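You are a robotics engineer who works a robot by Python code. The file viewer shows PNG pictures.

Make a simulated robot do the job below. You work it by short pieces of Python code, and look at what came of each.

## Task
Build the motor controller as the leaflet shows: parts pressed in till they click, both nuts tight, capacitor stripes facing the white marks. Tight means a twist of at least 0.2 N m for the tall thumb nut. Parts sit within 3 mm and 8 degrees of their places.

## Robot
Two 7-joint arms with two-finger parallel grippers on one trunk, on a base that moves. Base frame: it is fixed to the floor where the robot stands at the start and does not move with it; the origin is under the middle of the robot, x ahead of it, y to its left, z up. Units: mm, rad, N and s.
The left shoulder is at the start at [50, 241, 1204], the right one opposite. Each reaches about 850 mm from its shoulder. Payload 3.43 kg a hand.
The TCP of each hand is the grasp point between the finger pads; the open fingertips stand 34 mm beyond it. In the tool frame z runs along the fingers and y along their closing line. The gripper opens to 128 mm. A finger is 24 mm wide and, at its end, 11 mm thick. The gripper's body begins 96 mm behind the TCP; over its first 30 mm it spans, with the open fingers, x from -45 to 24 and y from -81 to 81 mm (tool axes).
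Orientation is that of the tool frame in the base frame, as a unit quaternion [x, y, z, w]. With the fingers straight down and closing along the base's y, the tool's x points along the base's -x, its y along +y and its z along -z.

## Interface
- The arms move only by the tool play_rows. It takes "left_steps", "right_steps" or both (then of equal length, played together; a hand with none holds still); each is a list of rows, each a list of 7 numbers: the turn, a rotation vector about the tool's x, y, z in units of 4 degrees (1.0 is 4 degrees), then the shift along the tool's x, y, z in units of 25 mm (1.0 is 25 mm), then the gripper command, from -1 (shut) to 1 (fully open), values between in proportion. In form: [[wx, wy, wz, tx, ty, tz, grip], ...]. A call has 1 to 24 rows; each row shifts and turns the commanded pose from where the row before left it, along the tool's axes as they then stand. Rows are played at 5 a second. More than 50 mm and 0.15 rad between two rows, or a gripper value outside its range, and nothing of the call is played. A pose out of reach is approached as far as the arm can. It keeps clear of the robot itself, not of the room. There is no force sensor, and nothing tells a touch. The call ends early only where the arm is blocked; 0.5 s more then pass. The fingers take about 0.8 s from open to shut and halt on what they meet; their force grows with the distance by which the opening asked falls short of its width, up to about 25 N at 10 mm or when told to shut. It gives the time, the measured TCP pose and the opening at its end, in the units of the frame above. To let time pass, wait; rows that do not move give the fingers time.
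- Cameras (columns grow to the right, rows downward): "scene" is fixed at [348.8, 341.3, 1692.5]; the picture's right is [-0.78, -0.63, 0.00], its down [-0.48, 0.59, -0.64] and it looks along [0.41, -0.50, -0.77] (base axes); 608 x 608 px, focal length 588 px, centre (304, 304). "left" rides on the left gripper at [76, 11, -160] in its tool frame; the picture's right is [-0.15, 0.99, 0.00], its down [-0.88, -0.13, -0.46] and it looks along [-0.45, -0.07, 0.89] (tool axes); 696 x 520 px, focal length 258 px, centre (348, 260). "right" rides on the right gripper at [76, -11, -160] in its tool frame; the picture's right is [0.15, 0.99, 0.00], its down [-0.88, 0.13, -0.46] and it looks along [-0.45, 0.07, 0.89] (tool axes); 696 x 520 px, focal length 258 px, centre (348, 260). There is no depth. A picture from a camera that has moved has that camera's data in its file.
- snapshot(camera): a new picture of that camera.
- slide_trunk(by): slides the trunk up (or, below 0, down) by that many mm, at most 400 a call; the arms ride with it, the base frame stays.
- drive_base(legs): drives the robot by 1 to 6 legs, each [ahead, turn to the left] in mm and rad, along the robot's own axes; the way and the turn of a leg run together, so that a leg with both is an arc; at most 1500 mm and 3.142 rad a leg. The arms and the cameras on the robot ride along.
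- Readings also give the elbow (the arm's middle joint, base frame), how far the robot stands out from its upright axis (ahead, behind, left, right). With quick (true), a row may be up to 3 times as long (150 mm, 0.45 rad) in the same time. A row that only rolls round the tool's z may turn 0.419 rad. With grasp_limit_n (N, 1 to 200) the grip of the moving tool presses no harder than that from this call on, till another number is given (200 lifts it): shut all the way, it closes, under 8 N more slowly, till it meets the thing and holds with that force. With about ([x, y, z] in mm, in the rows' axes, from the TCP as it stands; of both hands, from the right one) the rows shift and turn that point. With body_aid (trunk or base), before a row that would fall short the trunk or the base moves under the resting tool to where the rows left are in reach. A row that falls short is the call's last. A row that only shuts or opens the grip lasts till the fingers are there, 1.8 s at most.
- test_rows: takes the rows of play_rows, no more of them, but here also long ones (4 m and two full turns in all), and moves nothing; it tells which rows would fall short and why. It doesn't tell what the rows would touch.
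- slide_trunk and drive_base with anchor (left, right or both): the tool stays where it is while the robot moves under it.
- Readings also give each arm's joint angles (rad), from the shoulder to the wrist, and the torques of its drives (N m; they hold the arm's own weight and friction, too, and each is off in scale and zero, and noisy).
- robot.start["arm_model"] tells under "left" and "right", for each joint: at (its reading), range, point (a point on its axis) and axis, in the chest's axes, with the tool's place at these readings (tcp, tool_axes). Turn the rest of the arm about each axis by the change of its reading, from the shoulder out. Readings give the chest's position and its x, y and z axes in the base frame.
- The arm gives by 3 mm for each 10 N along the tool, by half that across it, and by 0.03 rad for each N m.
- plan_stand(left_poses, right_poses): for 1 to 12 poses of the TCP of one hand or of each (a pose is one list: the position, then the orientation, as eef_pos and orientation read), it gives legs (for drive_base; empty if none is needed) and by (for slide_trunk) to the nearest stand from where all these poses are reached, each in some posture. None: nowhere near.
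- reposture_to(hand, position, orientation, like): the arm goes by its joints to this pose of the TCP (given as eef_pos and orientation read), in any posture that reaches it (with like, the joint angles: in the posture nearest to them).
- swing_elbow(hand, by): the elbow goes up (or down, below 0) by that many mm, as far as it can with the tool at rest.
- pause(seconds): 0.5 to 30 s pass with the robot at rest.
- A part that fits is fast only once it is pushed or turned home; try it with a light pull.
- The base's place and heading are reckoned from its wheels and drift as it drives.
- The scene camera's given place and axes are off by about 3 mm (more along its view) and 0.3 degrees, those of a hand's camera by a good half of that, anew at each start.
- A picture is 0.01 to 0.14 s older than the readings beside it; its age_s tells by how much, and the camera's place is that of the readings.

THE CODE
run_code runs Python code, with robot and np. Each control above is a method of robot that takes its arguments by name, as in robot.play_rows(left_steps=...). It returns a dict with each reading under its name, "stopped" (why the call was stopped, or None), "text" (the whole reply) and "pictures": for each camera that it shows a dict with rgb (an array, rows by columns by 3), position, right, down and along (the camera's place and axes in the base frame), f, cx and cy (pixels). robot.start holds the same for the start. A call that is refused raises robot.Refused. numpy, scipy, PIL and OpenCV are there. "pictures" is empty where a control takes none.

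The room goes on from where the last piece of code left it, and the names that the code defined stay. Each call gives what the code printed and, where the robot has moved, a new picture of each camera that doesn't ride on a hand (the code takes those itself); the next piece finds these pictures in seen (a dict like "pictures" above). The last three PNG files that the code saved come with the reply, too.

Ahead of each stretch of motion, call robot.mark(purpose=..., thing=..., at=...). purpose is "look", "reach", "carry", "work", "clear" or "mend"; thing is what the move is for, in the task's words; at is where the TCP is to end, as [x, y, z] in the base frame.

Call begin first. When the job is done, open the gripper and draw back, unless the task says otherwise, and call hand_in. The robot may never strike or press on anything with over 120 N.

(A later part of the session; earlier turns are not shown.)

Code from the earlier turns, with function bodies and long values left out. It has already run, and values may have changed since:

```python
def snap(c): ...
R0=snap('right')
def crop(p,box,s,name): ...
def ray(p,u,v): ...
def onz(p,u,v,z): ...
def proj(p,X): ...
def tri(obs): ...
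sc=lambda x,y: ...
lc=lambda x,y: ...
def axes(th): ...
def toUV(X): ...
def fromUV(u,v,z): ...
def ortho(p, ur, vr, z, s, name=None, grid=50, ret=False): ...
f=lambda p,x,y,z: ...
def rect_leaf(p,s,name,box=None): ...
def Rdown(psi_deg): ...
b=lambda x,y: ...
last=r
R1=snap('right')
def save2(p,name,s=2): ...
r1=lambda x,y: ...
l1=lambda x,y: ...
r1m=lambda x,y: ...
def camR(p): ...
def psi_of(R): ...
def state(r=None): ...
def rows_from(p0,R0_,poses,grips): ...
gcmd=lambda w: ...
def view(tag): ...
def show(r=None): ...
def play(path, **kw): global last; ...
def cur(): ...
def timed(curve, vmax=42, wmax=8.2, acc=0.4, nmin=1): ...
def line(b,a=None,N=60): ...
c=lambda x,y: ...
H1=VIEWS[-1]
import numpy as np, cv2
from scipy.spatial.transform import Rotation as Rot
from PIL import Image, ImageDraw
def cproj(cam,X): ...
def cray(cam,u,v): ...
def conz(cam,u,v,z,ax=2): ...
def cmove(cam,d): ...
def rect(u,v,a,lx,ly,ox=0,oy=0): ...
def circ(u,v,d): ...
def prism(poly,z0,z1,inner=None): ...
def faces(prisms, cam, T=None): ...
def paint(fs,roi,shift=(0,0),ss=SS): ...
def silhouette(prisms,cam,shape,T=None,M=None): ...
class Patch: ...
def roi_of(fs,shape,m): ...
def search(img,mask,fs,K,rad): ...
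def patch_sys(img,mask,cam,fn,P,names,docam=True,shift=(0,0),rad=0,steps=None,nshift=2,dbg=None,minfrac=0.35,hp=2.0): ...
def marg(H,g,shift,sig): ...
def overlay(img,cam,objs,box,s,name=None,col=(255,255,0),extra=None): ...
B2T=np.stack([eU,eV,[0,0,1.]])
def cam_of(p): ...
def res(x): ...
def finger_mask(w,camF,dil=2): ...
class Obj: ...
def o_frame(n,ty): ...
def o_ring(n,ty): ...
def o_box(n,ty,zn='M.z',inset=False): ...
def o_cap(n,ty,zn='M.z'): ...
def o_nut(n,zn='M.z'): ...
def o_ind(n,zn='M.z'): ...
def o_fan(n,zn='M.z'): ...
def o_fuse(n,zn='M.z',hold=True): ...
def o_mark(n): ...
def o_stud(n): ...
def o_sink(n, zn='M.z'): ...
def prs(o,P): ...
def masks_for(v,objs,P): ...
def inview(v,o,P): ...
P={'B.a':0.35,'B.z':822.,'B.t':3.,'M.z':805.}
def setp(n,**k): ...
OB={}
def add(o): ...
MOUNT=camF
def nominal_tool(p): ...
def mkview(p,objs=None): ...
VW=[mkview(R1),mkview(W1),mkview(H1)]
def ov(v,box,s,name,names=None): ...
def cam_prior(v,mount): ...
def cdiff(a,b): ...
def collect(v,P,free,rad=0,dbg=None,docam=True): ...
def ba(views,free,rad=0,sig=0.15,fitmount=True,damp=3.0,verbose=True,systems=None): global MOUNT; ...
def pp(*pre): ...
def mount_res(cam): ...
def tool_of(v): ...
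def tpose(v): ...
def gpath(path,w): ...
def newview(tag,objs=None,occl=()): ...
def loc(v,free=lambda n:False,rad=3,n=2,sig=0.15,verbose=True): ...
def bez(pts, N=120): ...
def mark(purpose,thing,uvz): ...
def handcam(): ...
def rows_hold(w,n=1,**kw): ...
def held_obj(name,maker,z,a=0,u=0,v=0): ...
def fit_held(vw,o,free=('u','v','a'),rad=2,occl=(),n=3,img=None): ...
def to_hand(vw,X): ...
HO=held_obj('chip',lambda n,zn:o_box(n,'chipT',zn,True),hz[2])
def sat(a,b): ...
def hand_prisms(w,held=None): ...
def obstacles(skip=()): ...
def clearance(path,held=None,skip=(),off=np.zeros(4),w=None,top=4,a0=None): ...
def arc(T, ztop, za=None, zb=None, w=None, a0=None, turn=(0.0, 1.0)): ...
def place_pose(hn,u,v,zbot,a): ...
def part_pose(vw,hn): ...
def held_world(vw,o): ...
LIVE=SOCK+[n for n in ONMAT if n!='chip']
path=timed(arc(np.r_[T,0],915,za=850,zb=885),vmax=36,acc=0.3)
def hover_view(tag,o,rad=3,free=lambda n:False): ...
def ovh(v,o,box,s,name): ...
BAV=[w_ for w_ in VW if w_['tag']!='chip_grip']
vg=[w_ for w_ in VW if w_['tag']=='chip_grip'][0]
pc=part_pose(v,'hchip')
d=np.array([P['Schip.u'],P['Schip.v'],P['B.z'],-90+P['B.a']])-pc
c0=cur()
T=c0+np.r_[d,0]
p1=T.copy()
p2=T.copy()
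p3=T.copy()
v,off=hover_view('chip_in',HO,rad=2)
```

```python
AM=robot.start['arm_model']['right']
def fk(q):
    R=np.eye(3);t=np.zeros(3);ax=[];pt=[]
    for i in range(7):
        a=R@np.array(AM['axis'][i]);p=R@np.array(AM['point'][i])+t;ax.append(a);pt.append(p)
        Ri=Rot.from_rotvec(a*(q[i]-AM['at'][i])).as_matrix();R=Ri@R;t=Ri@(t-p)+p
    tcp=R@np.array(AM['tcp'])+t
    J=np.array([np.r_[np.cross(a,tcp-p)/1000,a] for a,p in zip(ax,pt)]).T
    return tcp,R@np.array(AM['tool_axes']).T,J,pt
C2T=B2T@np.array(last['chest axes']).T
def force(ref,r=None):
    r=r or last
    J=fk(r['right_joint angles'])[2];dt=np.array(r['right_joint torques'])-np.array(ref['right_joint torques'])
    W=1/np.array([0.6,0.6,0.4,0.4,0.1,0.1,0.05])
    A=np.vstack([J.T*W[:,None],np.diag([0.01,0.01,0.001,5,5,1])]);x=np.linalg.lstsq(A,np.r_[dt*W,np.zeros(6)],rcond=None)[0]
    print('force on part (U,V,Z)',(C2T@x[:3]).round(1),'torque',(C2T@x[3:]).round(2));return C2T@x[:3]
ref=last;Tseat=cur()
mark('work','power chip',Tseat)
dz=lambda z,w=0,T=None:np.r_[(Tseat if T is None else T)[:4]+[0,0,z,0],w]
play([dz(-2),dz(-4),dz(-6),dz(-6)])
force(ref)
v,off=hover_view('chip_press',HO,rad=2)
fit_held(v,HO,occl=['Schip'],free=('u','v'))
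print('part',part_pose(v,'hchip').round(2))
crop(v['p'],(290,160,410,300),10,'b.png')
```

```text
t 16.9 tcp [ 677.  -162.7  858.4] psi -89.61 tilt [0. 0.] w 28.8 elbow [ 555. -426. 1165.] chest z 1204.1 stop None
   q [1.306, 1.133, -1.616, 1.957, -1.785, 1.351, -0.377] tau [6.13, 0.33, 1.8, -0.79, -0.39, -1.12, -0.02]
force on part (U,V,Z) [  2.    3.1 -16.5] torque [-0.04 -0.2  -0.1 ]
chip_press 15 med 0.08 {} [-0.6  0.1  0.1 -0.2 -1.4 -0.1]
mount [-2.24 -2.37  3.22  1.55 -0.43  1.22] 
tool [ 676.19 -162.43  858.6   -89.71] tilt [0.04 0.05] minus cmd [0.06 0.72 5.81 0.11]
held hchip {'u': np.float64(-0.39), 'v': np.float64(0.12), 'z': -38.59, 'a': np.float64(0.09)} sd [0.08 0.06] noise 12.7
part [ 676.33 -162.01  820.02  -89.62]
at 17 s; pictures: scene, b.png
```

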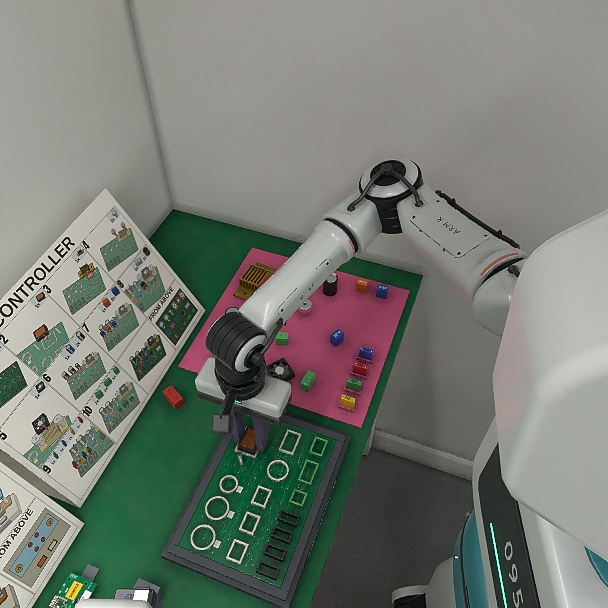

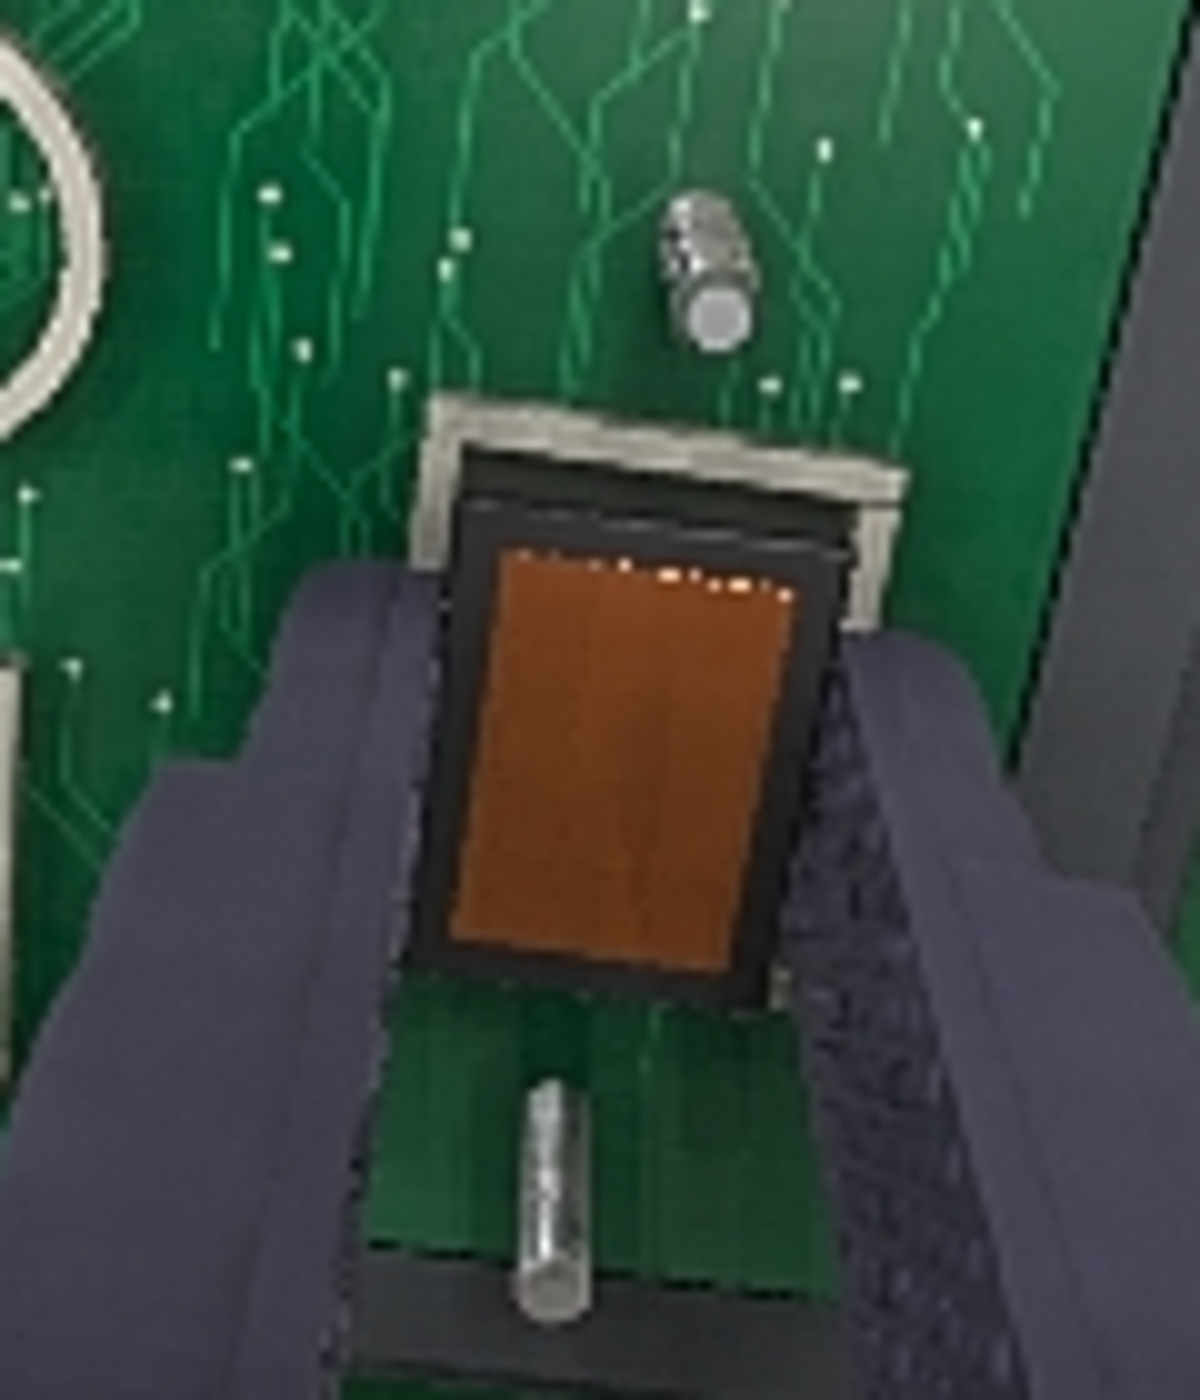

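```python
play([dz(-4)]);F=force(ref)
if F[2]<-4:
    play([dz(-1),dz(1.2),dz(2.2)]);F=force(ref)
v,off=hover_view('chip_pull',HO,rad=2)
fit_held(v,HO,occl=['Schip'],free=('u','v'))
print('part',part_pose(v,'hchip').round(2))
```

```text
t 17.4 tcp [ 677.  -162.7  858.5] psi -89.61 tilt [0. 0.] w 28.8 elbow [ 555. -426. 1165.] chest z 1203.8 stop None
   q [1.307, 1.133, -1.616, 1.958, -1.785, 1.353, -0.375] tau [8.55, 1.43, 3.18, -0.27, -0.23, -0.75, -0.02]
force on part (U,V,Z) [ 0.8  1.5 -9. ] torque [ 0.03 -0.2  -0.1 ]
t 18.3 tcp [ 675.9 -161.6  859.9] psi -89.61 tilt [0. 0.] w 28.8 elbow [ 555. -427. 1165.] chest z 1204.1 stop None
   q [1.307, 1.136, -1.613, 1.963, -1.784, 1.354, -0.374] tau [12.96, 2.51, 7.28, 0.49, 0.11, -0.07, -0.07]
force on part (U,V,Z) [-1.1 -0.9  7.5] torque [ 0.07 -0.1  -0.06]
chip_pull 15 med 0.08 {} [-0.3 -0.8 -0.2 -0.5 -0.4 -0.8]
mount [-2.24 -2.37  3.22  1.55 -0.43  1.22] 
tool [ 676.2  -162.43  859.34  -89.72] tilt [0.02 0.06] minus cmd [ 0.07  0.72 -1.65  0.1 ]
held hchip {'u': np.float64(-0.39), 'v': np.float64(0.15), 'z': -38.59, 'a': np.float64(0.09)} sd [0.08 0.06] noise 13.6
part [ 676.36 -162.    820.75  -89.63]
at 18 s; pictures: scene
```

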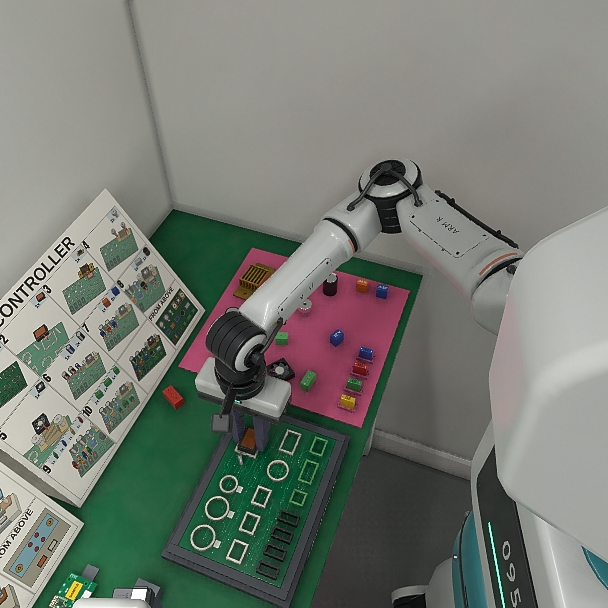

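```python
play([dz(3.7)]);F=force(ref)
v,off=hover_view('chip_pull2',HO,rad=2)
fit_held(v,HO,occl=['Schip'],free=('u','v'))
print('part',part_pose(v,'hchip').round(2))
crop(v['p'],(290,160,410,300),10,'b.png')
```

```text
t 18.8 tcp [ 676.7 -162.3  862. ] psi -89.61 tilt [0. 0.] w 28.8 elbow [ 552. -426. 1164.] chest z 1204.2 stop None
   q [1.311, 1.136, -1.611, 1.965, -1.78, 1.36, -0.374] tau [12.69, 2.45, 6.69, 0.2, 0.07, -0.13, -0.1]
force on part (U,V,Z) [-0.7 -0.8  5.6] torque [ 0.09 -0.07 -0.03]
chip_pull2 15 med 0.08 {'studL': 0.6} [ 0.2  0.1  0.3 -1.1 -1.  -1.3]
mount [-2.24 -2.37  3.22  1.55 -0.43  1.22] 
tool [ 676.02 -162.49  861.64  -89.71] tilt [0.04 0.06] minus cmd [-0.11  0.66 -0.84  0.11]
held hchip {'u': np.float64(-0.4), 'v': np.float64(0.13), 'z': -38.59, 'a': np.float64(0.09)} sd [0.08 0.06] noise 12.4
part [ 676.18 -162.05  823.06  -89.62]
at 19 s; pictures: scene, b.png
```

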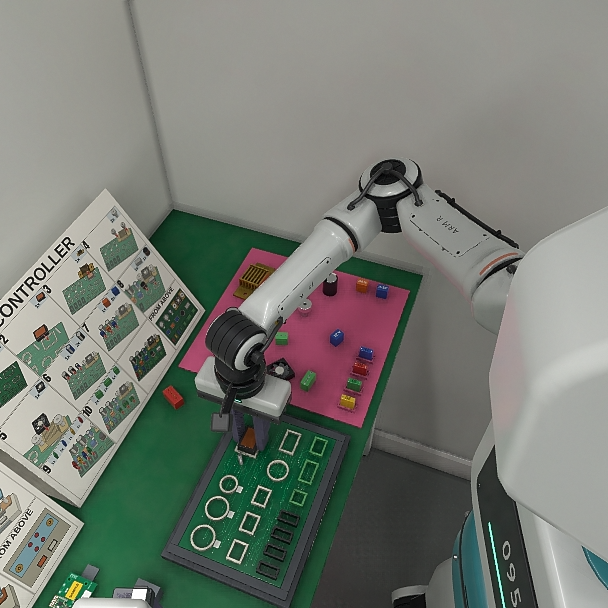

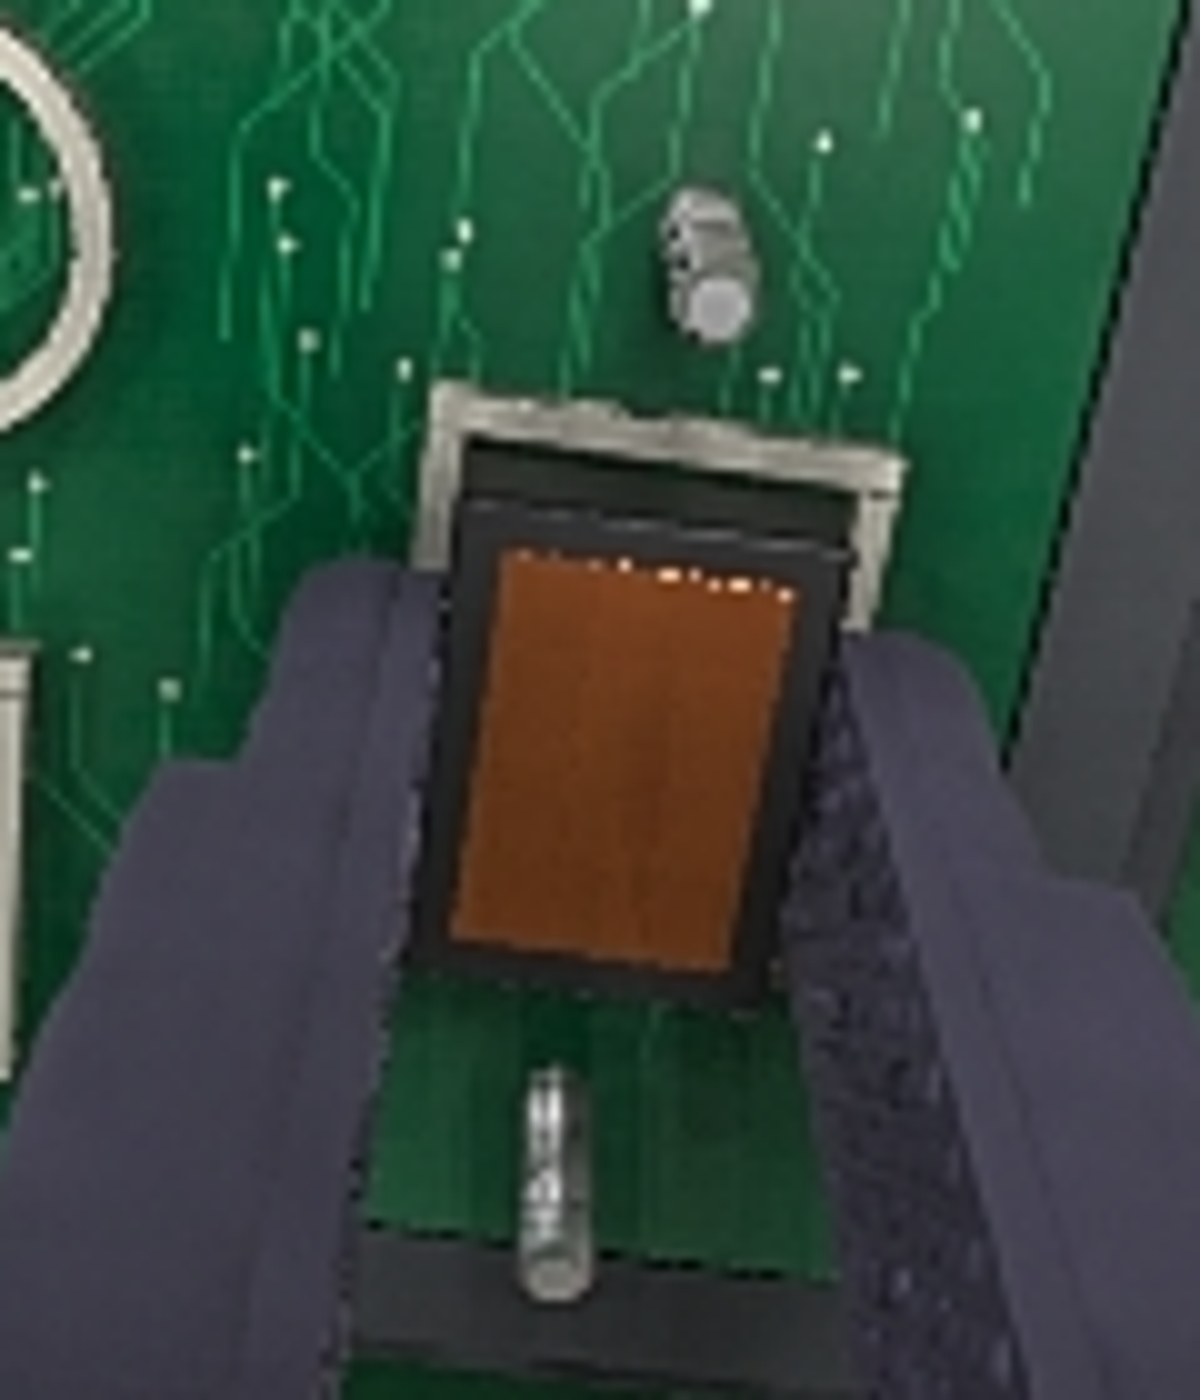

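```python
mark('mend','power chip',Tseat)
Tseat=Tseat+[0.5,0.8,0,0,0]
play([dz(6.5),dz(7.5),dz(5),dz(2.5),dz(0.6)]);ref=last
def meas(tag,o=None,occl=(),fit=True):
    o=o or HO
    v,off=hover_view(tag,o,rad=2)
    if fit: fit_held(v,o,occl=occl,free=('u','v'))
    print('  part',part_pose(v,o.name).round(2));return v
v=meas('chip_in2',occl=['Schip'])
play([dz(-2),dz(-4.5),dz(-7),dz(-9.5),dz(-9.5)]);force(ref)
v=meas('chip_press2',occl=['Schip'])
crop(v['p'],(290,160,410,300),10,'b.png')
```

```text
t 20.1 tcp [ 677.2 -162.1  857.9] psi -89.61 tilt [0. 0.] w 28.8 elbow [ 555. -427. 1161.] chest z 1204.2 stop None
   q [1.304, 1.131, -1.611, 1.96, -1.785, 1.356, -0.374] tau [12.23, 1.35, 6.49, -0.04, 0.09, -0.27, -0.09]
chip_in2 15 med 0.09 {'studL': 0.9} [-0.4  0.1  0.8 -0.1 -1.4 -0.7]
mount [-2.24 -2.37  3.22  1.55 -0.43  1.22] 
tool [ 676.79 -161.71  858.74  -89.72] tilt [0.02 0.09] minus cmd [ 0.16  0.63 -0.65  0.1 ]
held hchip {'u': np.float64(-0.52), 'v': np.float64(0.13), 'z': -38.59, 'a': np.float64(0.09)} sd [0.06 0.06] noise 13.4
  part [ 676.93 -161.13  820.15  -89.63]
t 21.1 tcp [ 677.2 -162.1  857.8] psi -89.61 tilt [0. 0.] w 28.8 elbow [ 555. -425. 1166.] chest z 1204.8 stop None
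   q [1.3, 1.127, -1.609, 1.951, -1.785, 1.354, -0.379] tau [4.18, -0.72, 0.11, -0.7, -0.39, -1.73, -0.06]
force on part (U,V,Z) [  2.9   5.3 -27.9] torque [-0.05 -0.22 -0.02]
chip_press2 15 med 0.06 {'studL': 0.8} [-0.4  0.2  0.6 -0.5 -1.1 -0.7]
mount [-2.24 -2.37  3.22  1.55 -0.43  1.22] 
tool [ 676.77 -161.65  858.55  -89.72] tilt [0.03 0.04] minus cmd [0.14 0.69 9.26 0.1 ]
held hchip {'u': np.float64(-0.49), 'v': np.float64(0.11), 'z': -38.59, 'a': np.float64(0.09)} sd [0.06 0.06] noise 14.3
  part [ 676.89 -161.14  819.96  -89.63]
at 21 s; pictures: scene, b.png
```

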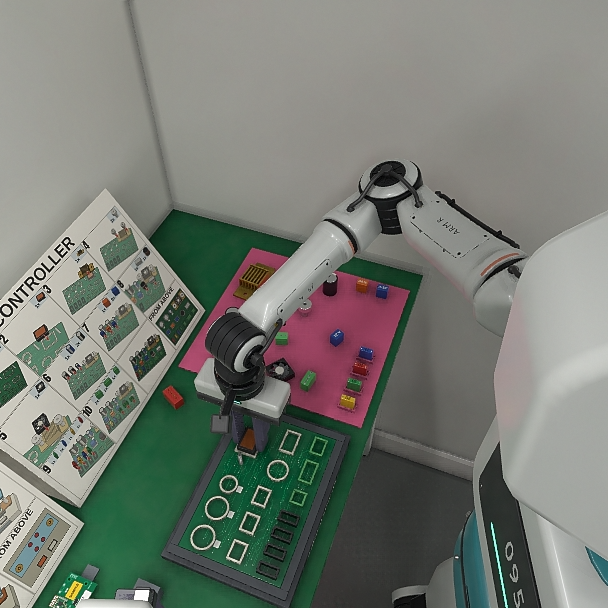

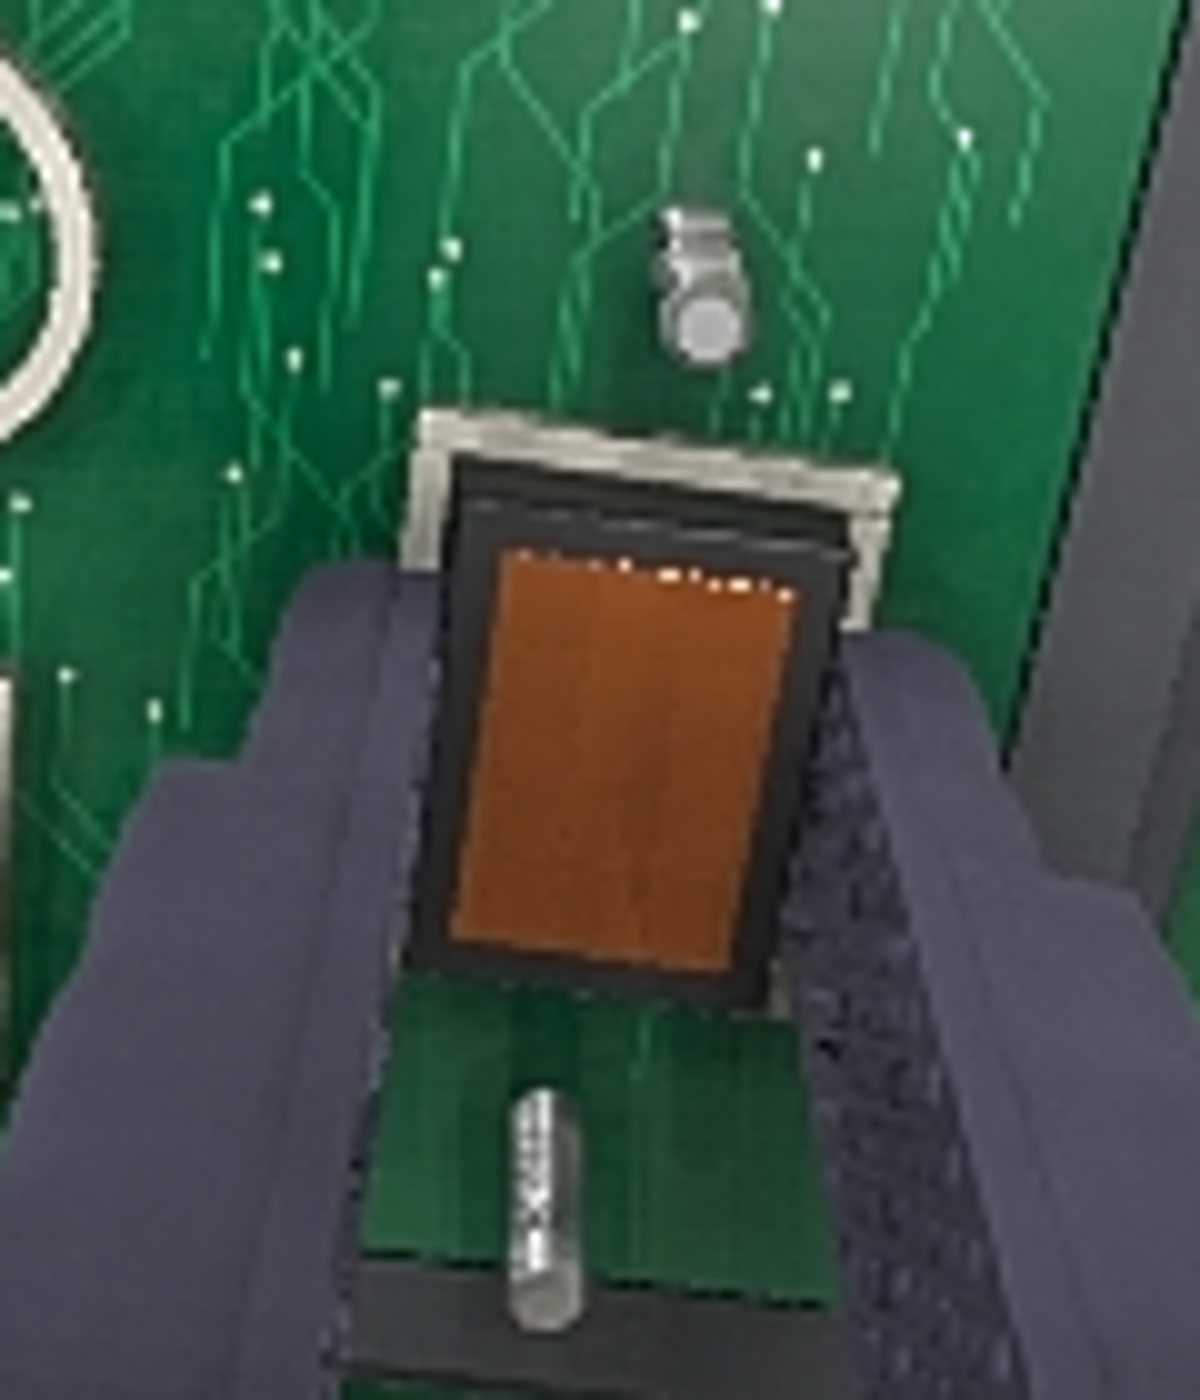

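```python
play([dz(-6),dz(-3),dz(-1),dz(0.5)]);force(ref)
v=meas('p0',fit=False)
for z in (1.2,1.9):
    play([dz(z)]);force(ref);v=meas('p%.1f'%z,fit=False)
```

```text
t 22.1 tcp [ 677.2 -162.   857.9] psi -89.61 tilt [0. 0.] w 28.8 elbow [ 550. -426. 1165.] chest z 1202.8 stop None
   q [1.302, 1.131, -1.607, 1.958, -1.787, 1.358, -0.374] tau [11.85, -0.17, 6.13, 0.66, 0.18, -0.47, -0.04]
force on part (U,V,Z) [-0.7  1.9 -1.5] torque [-0.17 -0.11 -0.04]
p0 15 med 0.08 {} [-0.4  0.2  0.6 -0.4 -1.1 -0.7]
mount [-2.24 -2.37  3.22  1.55 -0.43  1.22] 
tool [ 676.76 -161.64  858.62  -89.73] tilt [0.01 0.03] minus cmd [ 0.13  0.7  -0.67  0.09]
  part [ 676.87 -161.13  820.03  -89.64]
t 22.4 tcp [ 677.2 -162.1  857.9] psi -89.61 tilt [0. 0.] w 28.8 elbow [ 550. -426. 1165.] chest z 1202.9 stop None
   q [1.302, 1.131, -1.607, 1.96, -1.787, 1.358, -0.374] tau [12.63, 2.38, 7.04, 0.41, 0.16, -0.37, -0.08]
force on part (U,V,Z) [-0.4 -0.2  1.8] torque [ 0.13 -0.05 -0.01]
p1.2 15 med 0.08 {'studL': 0.8} [-0.4  0.3  0.6 -0.6 -1.5 -0.9]
mount [-2.24 -2.37  3.22  1.55 -0.43  1.22] 
tool [ 676.74 -161.64  858.61  -89.74] tilt [0.02 0.02] minus cmd [ 0.12  0.71 -1.38  0.08]
  part [ 676.86 -161.13  820.03  -89.65]
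t 22.9 tcp [ 677.4 -161.7  859.1] psi -89.61 tilt [0. 0.] w 28.8 elbow [ 550. -426. 1165.] chest z 1203.0 stop None
   q [1.302, 1.133, -1.606, 1.962, -1.785, 1.36, -0.374] tau [13.07, 2.52, 7.01, 0.32, 0.07, -0.26, -0.1]
force on part (U,V,Z) [-0.2 -0.7  2.4] torque [ 0.12 -0.05  0.01]
p1.9 15 med 0.08 {'studL': 0.7} [-0.6  0.3  0.3 -0.1  1.1 -0.6]
mount [-2.24 -2.37  3.22  1.55 -0.43  1.22] 
tool [ 676.48 -161.69  859.44  -89.7 ] tilt [0.   0.07] minus cmd [-0.15  0.66 -1.24  0.12]
  part [ 676.59 -161.15  820.86  -89.61]
at 23 s; pictures: scene
```

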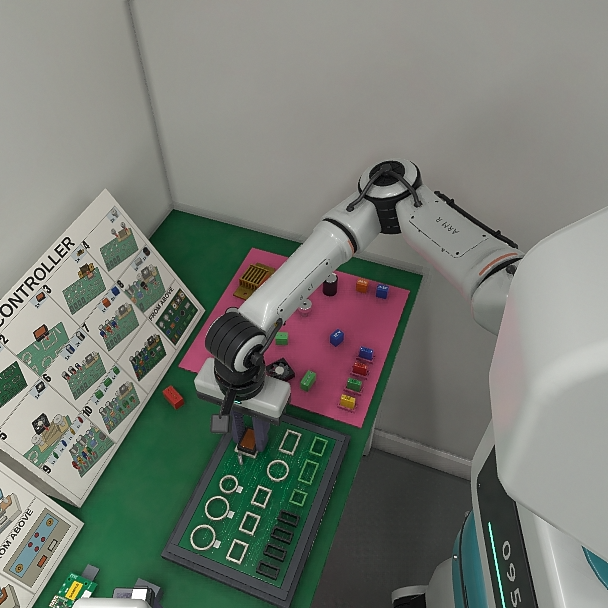

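```python
v=meas('p1.9b',fit=False)
# finger side faces rectified on the plane x=+12, for several openings
def fing_rect(p,sy,cam,s=12):
    ys=np.arange(-6,22,1/s);zs=np.arange(-30,45,1/s)
    X=np.stack(np.broadcast_arrays(11.5,sy*(p['w']/2+ys[None,:]),zs[:,None]),-1)
    q=cproj(cam,X).astype(np.float32)-0.5
    return cv2.remap(p['rgb'],q[...,0],q[...,1],cv2.INTER_CUBIC)
R0.update(w=127.9)
pics=[R0,R1,H1,[w_ for w_ in VW if w_['tag']=='chip_low'][0]['p'],vg['p']]
ims=[]
for sy in (-1,1):
    row=[]
    for p in pics:
        im=fing_rect(p,sy,MOUNT).copy();im=np.clip(im*1.8,0,255).astype(np.uint8)
        im[int(64*12)]=[255,255,0];im[:,72]=[255,255,0];im[int(20*12)]=[0,255,255];row.append(im[150:])
    ims.append(np.hstack(row))
Image.fromarray(ims[0]).save('a.png');Image.fromarray(ims[1]).save('b.png')
```

```text
p1.9b 15 med 0.09 {'studL': 0.7} [-0.6  0.3  0.3 -0.1  1.  -0.5]
mount [-2.24 -2.37  3.22  1.55 -0.44  1.22] 
tool [ 676.48 -161.68  859.45  -89.7 ] tilt [0.   0.07] minus cmd [-0.15  0.66 -1.24  0.12]
  part [ 676.59 -161.14  820.86  -89.61]
at 23 s; pictures: a.png, b.png
```

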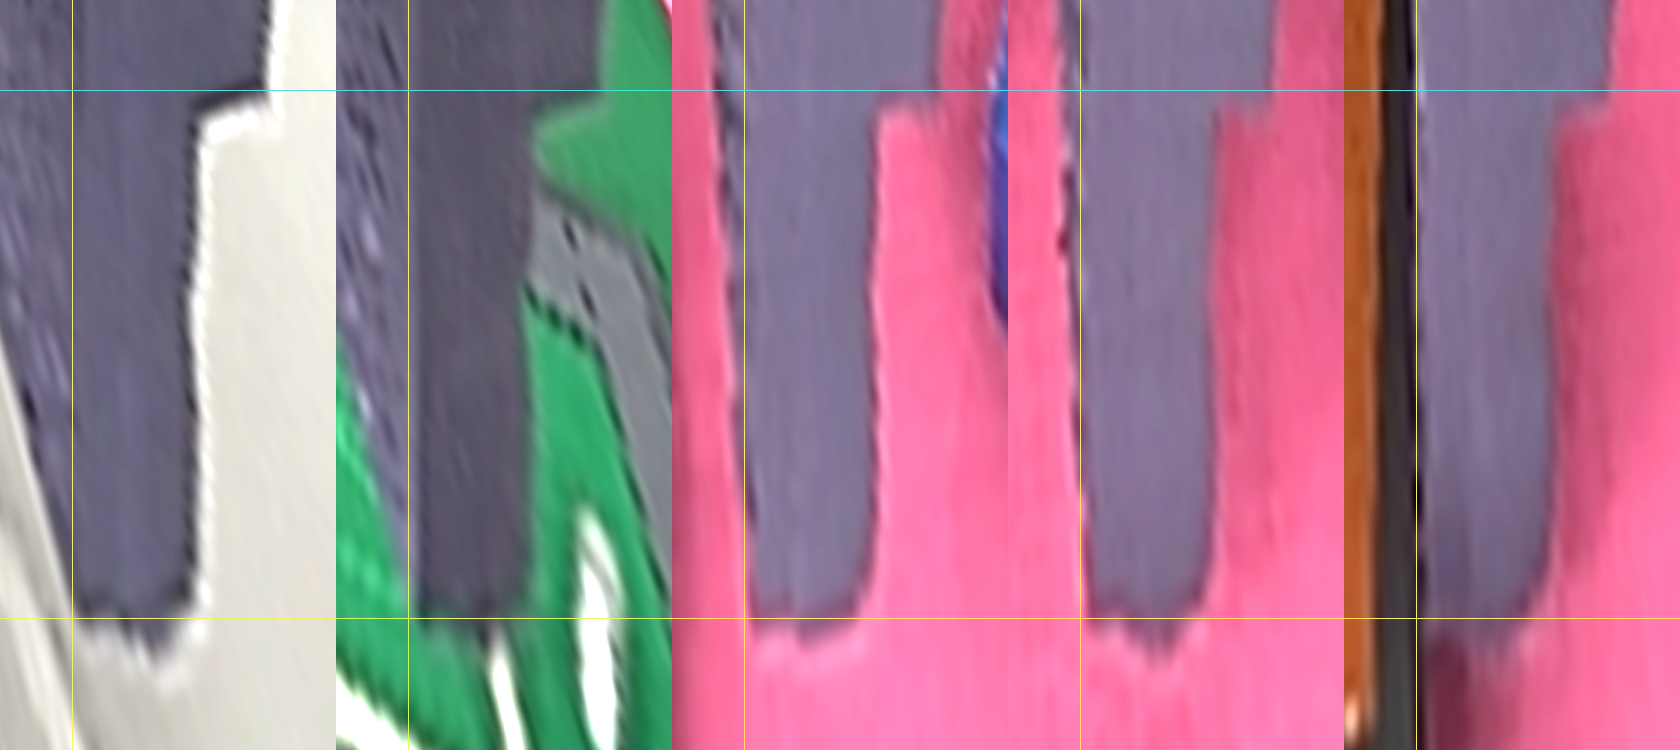

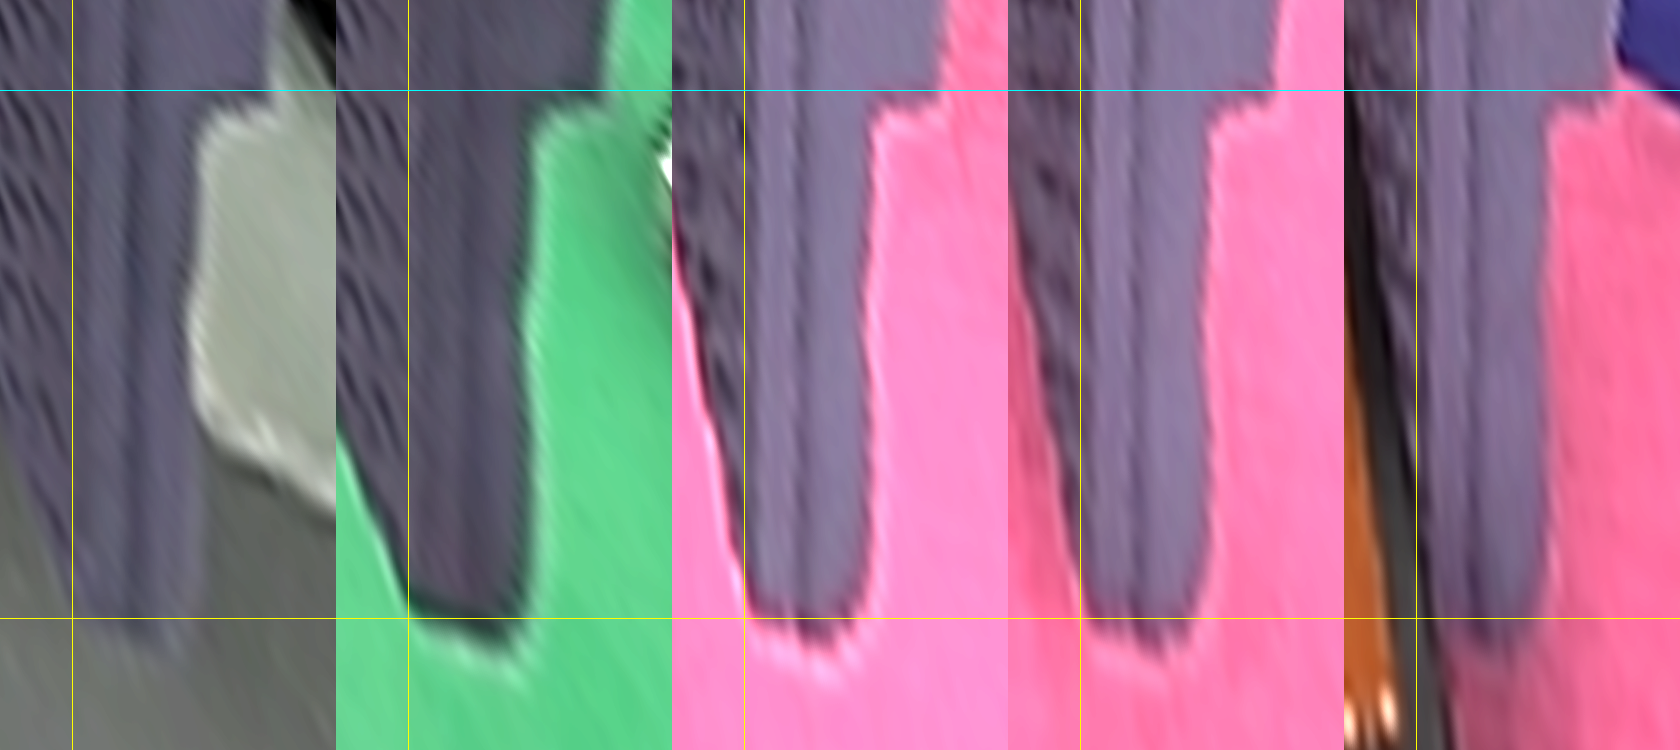

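```python
play([dz(0.3),dz(0.3,36),dz(0.3,36),dz(2,36),dz(3,36)])
v=newview('chip_rel',list(LIVE))
setp('chip',u=P['Schip.u'],v=P['Schip.v'],a=-89.6);P['chip.z']=P['B.z'];OB['chip']=o_box('chip','chipT','chip.z',True)
v['occl']=['chip'];off=loc(v,rad=2)
crop(v['p'],(290,160,410,300),10,'a.png')
play([dz(3,0)]);ref=last
v=meas('chip_regrip',fit=False)
setp('hchip',z=to_hand(v,[P['chip.u'],P['chip.v'],P['B.z']])[2]);fit_held(v,HO,occl=['Schip'],free=('u','v'))
Tseat=Tseat+[0,0,2.5,0,0]
play([dz(-2),dz(-4.5),dz(-7),dz(-7)]);force(ref)
v=meas('chip_press3',occl=['Schip'])
crop(v['p'],(290,160,410,300),10,'b.png')
```

```text
t 24.7 tcp [ 677.1 -161.5  861. ] psi -89.61 tilt [0. 0.] w 35.8 elbow [ 553. -427. 1164.] chest z 1203.0 stop None
   q [1.304, 1.134, -1.604, 1.963, -1.784, 1.361, -0.374] tau [12.29, 2.3, 6.55, 0.08, 0.02, -0.12, -0.06]
chip_rel 15 med 0.07 {} [-0.5 -0.3  0.9  2.3 -0.2  0.6]
mount [-2.24 -2.37  3.22  1.55 -0.44  1.22] 
tool [ 676.18 -161.67  860.57  -89.71] tilt [0.02 0.06] minus cmd [-0.44  0.68 -1.22  0.11]
t 25.2 tcp [ 677.  -161.5  861.1] psi -89.61 tilt [0. 0.] w 28.9 elbow [ 553. -427. 1164.] chest z 1203.0 stop None
   q [1.304, 1.134, -1.604, 1.963, -1.784, 1.361, -0.374] tau [12.54, 1.83, 6.79, -0.12, -0.06, -0.17, -0.05]
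chip_regrip 15 med 0.08 {} [-0.5 -0.3  1.   2.3 -0.3  1. ]
mount [-2.24 -2.37  3.22  1.55 -0.44  1.22] 
tool [ 676.24 -161.64  860.73  -89.69] tilt [0.01 0.06] minus cmd [-0.39  0.71 -1.05  0.13]
  part [ 676.35 -161.11  822.15  -89.6 ]
held hchip {'u': np.float64(-0.46), 'v': np.float64(0.06), 'z': -40.99, 'a': np.float64(0.09)} sd [0.05 0.06] noise 12.6
t 26.1 tcp [ 677.1 -161.4  861. ] psi -89.61 tilt [0. 0.] w 29.1 elbow [ 554. -428. 1163.] chest z 1204.9 stop None
   q [1.3, 1.131, -1.602, 1.958, -1.785, 1.36, -0.375] tau [6.62, 0.19, 2.07, -0.42, -0.32, -1.1, -0.09]
force on part (U,V,Z) [  1.5   3.6 -19.8] torque [-0.06 -0.16  0.05]
chip_press3 15 med 0.06 {} [-0.4 -0.2  0.9  2.  -0.3  1.2]
mount [-2.24 -2.37  3.22  1.55 -0.44  1.22] 
tool [ 676.28 -161.53  860.6   -89.71] tilt [0.08 0.03] minus cmd [-0.34  0.82  6.31  0.11]
held hchip {'u': np.float64(-0.4), 'v': np.float64(0.05), 'z': -40.99, 'a': np.float64(0.09)} sd [0.06 0.06] noise 13.1
  part [ 676.39 -161.11  819.61  -89.62]
at 26 s; pictures: scene, a.png, b.png
```

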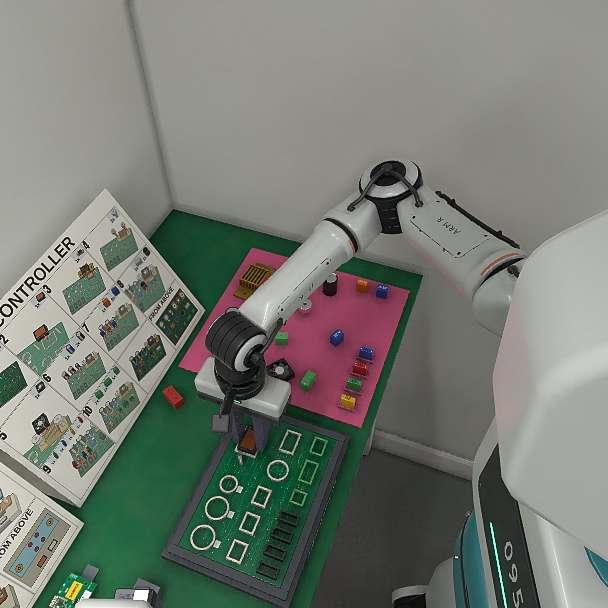

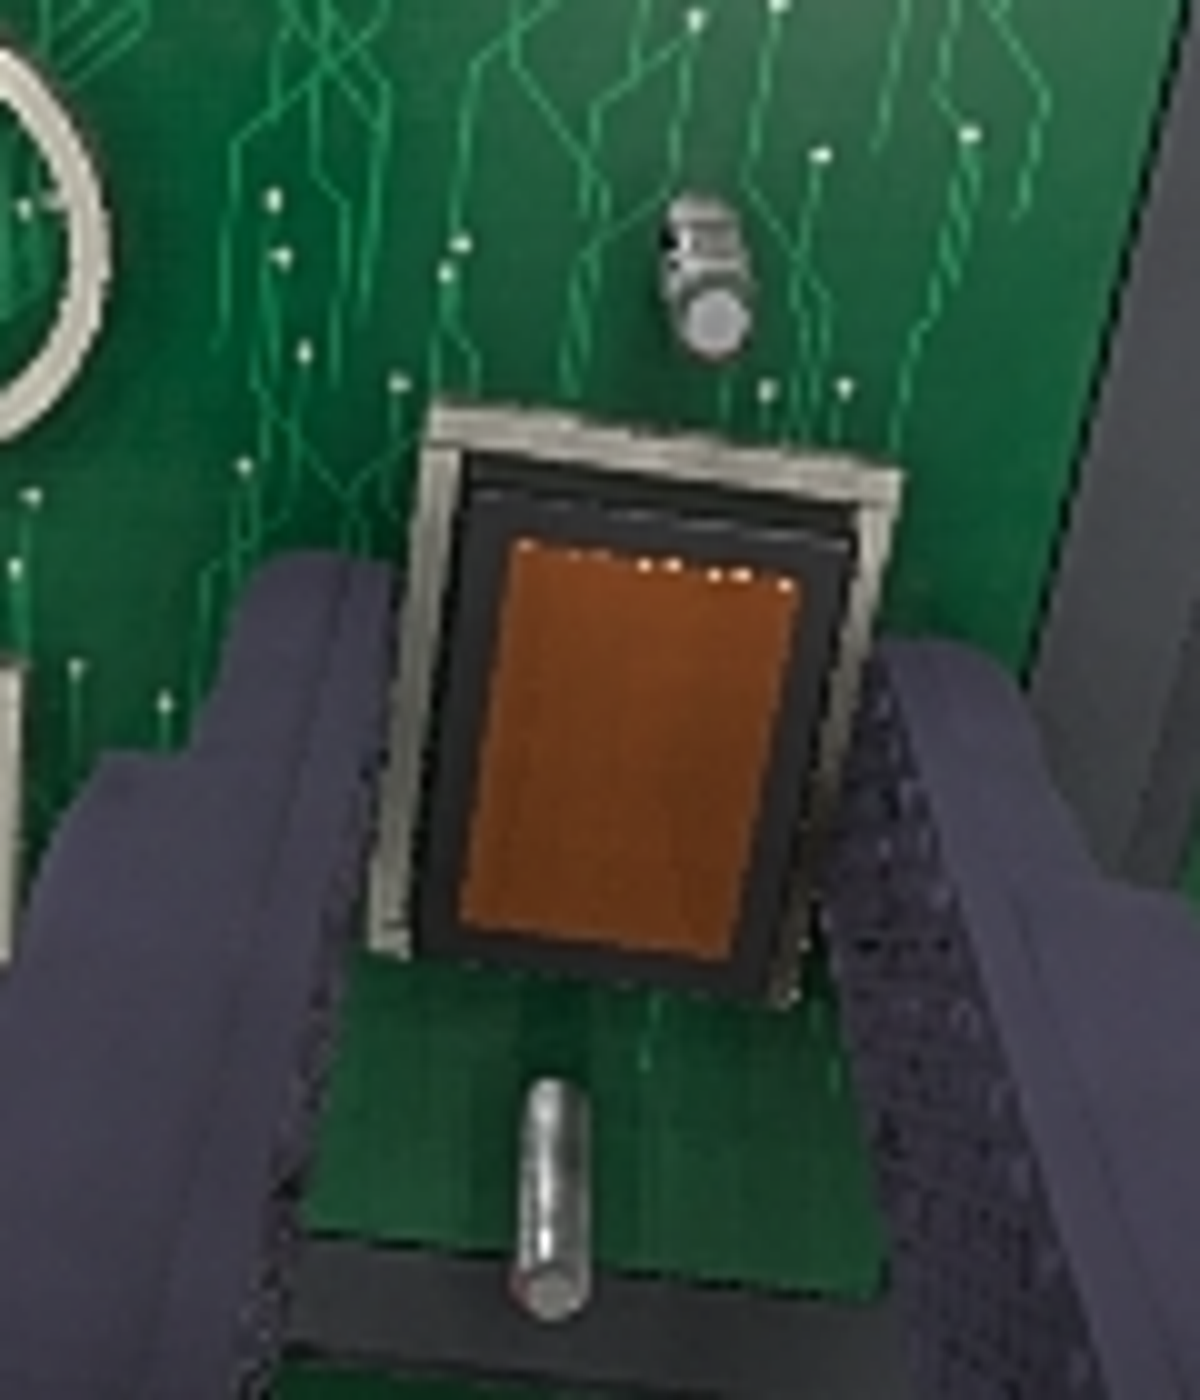

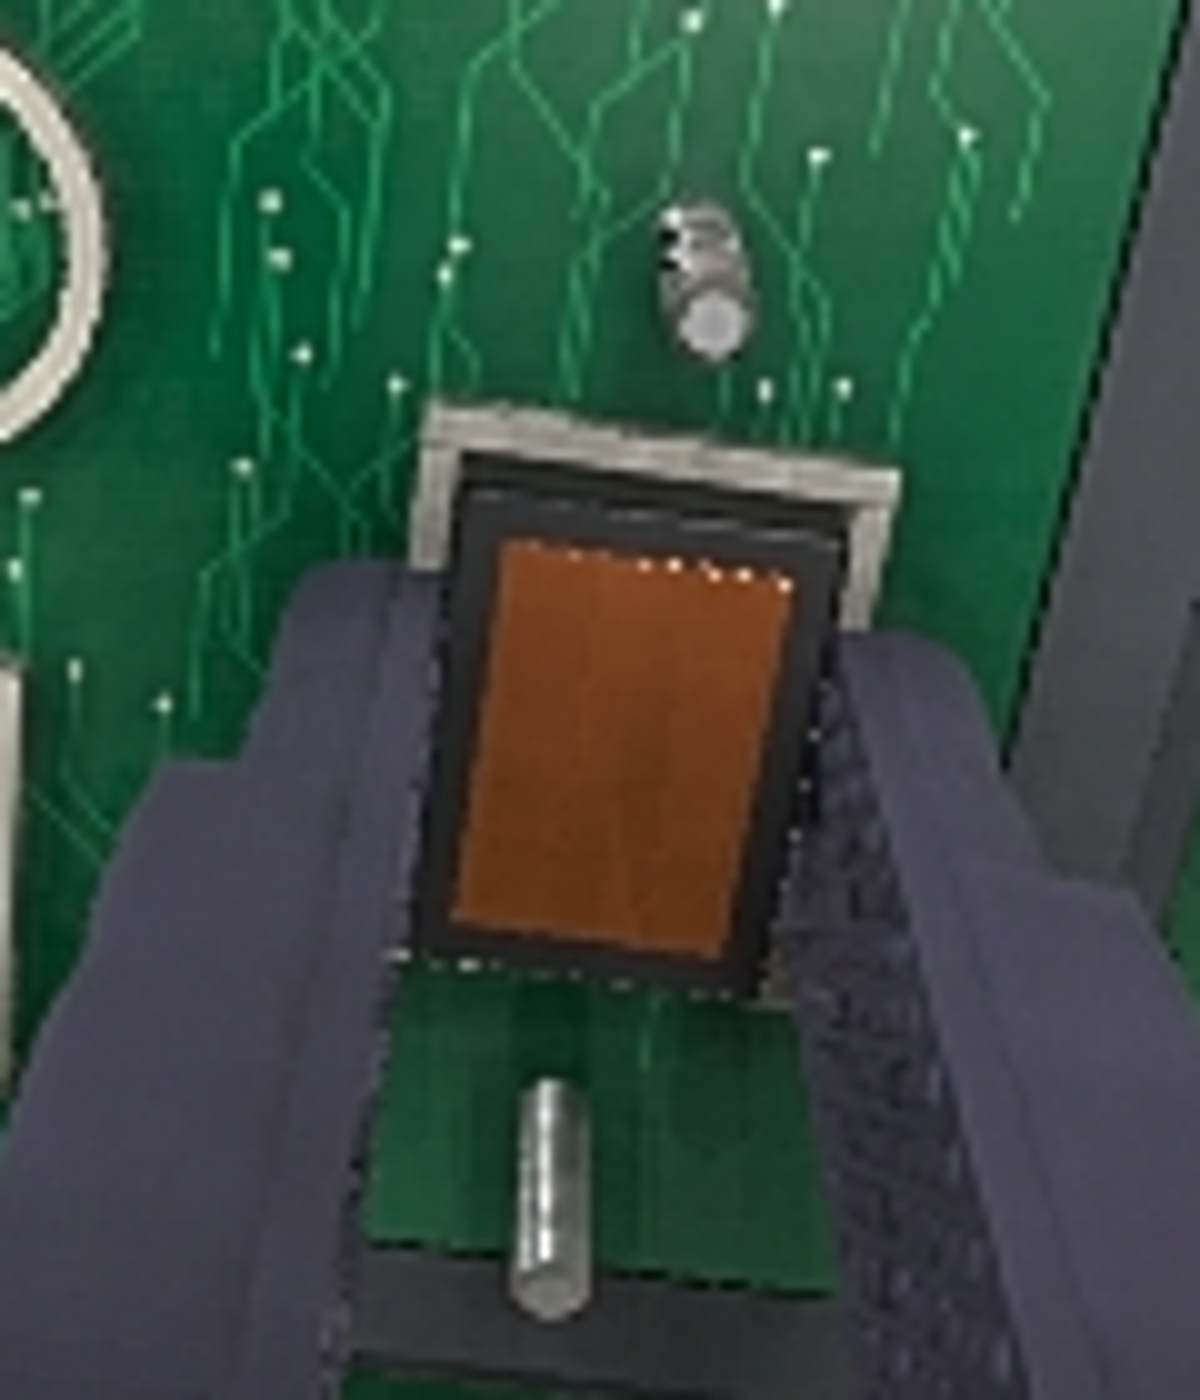

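```python
play([dz(-4),dz(-1.5),dz(0.3),dz(1.2),dz(1.9)]);force(ref)
v=meas('chip_pull3',occl=['Schip'])
```

```text
t 27.2 tcp [ 677.5 -161.7  862. ] psi -89.61 tilt [0. 0.] w 29.1 elbow [ 556. -427. 1165.] chest z 1202.9 stop None
   q [1.302, 1.134, -1.599, 1.965, -1.782, 1.365, -0.374] tau [12.9, 2.6, 6.97, 0.16, 0.04, -0.13, -0.08]
force on part (U,V,Z) [-0.5 -0.5  1.4] torque [ 0.09 -0.01  0.03]
chip_pull3 15 med 0.06 {} [-0.4  0.3 -0.1 -0.4 -0.7 -1.1]
mount [-2.24 -2.37  3.22  1.55 -0.44  1.22] 
tool [ 676.23 -161.63  861.41  -89.68] tilt [-0.01  0.11] minus cmd [-0.39  0.72 -1.78  0.14]
held hchip {'u': np.float64(-0.53), 'v': np.float64(0.07), 'z': -40.99, 'a': np.float64(0.09)} sd [0.06 0.06] noise 11.8
  part [ 676.29 -161.01  820.42  -89.59]
at 27 s; pictures: scene
```

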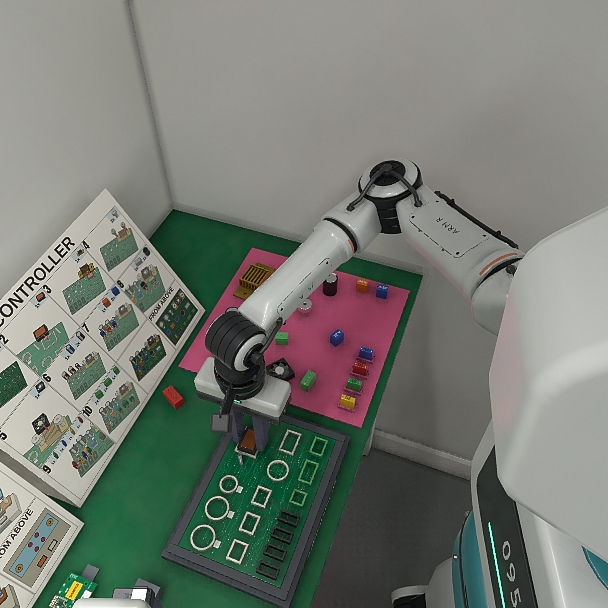

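```python
play([dz(2.5),dz(3.2),dz(3.2)]);force(ref)
v=meas('chip_pull4',occl=['Schip'])
```

```text
t 27.9 tcp [ 677.3 -161.6  861.4] psi -89.61 tilt [0. 0.] w 29.1 elbow [ 553. -427. 1165.] chest z 1203.0 stop None
   q [1.304, 1.134, -1.599, 1.967, -1.782, 1.367, -0.374] tau [12.32, 2.06, 6.6, 0.08, 0.04, -0.17, -0.03]
force on part (U,V,Z) [-0.5 -0.  -0.3] torque [ 0.03 -0.02 -0.02]
chip_pull4 15 med 0.07 {} [-0.5 -0.2  1.   0.6  0.   0.2]
mount [-2.24 -2.37  3.22  1.55 -0.44  1.22] 
tool [ 676.19 -161.6   862.64  -89.69] tilt [0.02 0.06] minus cmd [-0.44  0.75 -1.85  0.13]
held hchip {'u': np.float64(-0.63), 'v': np.float64(0.08), 'z': -40.99, 'a': np.float64(0.09)} sd [0.07 0.06] noise 11.8
  part [ 676.28 -160.92  821.66  -89.6 ]
at 28 s; pictures: scene
```

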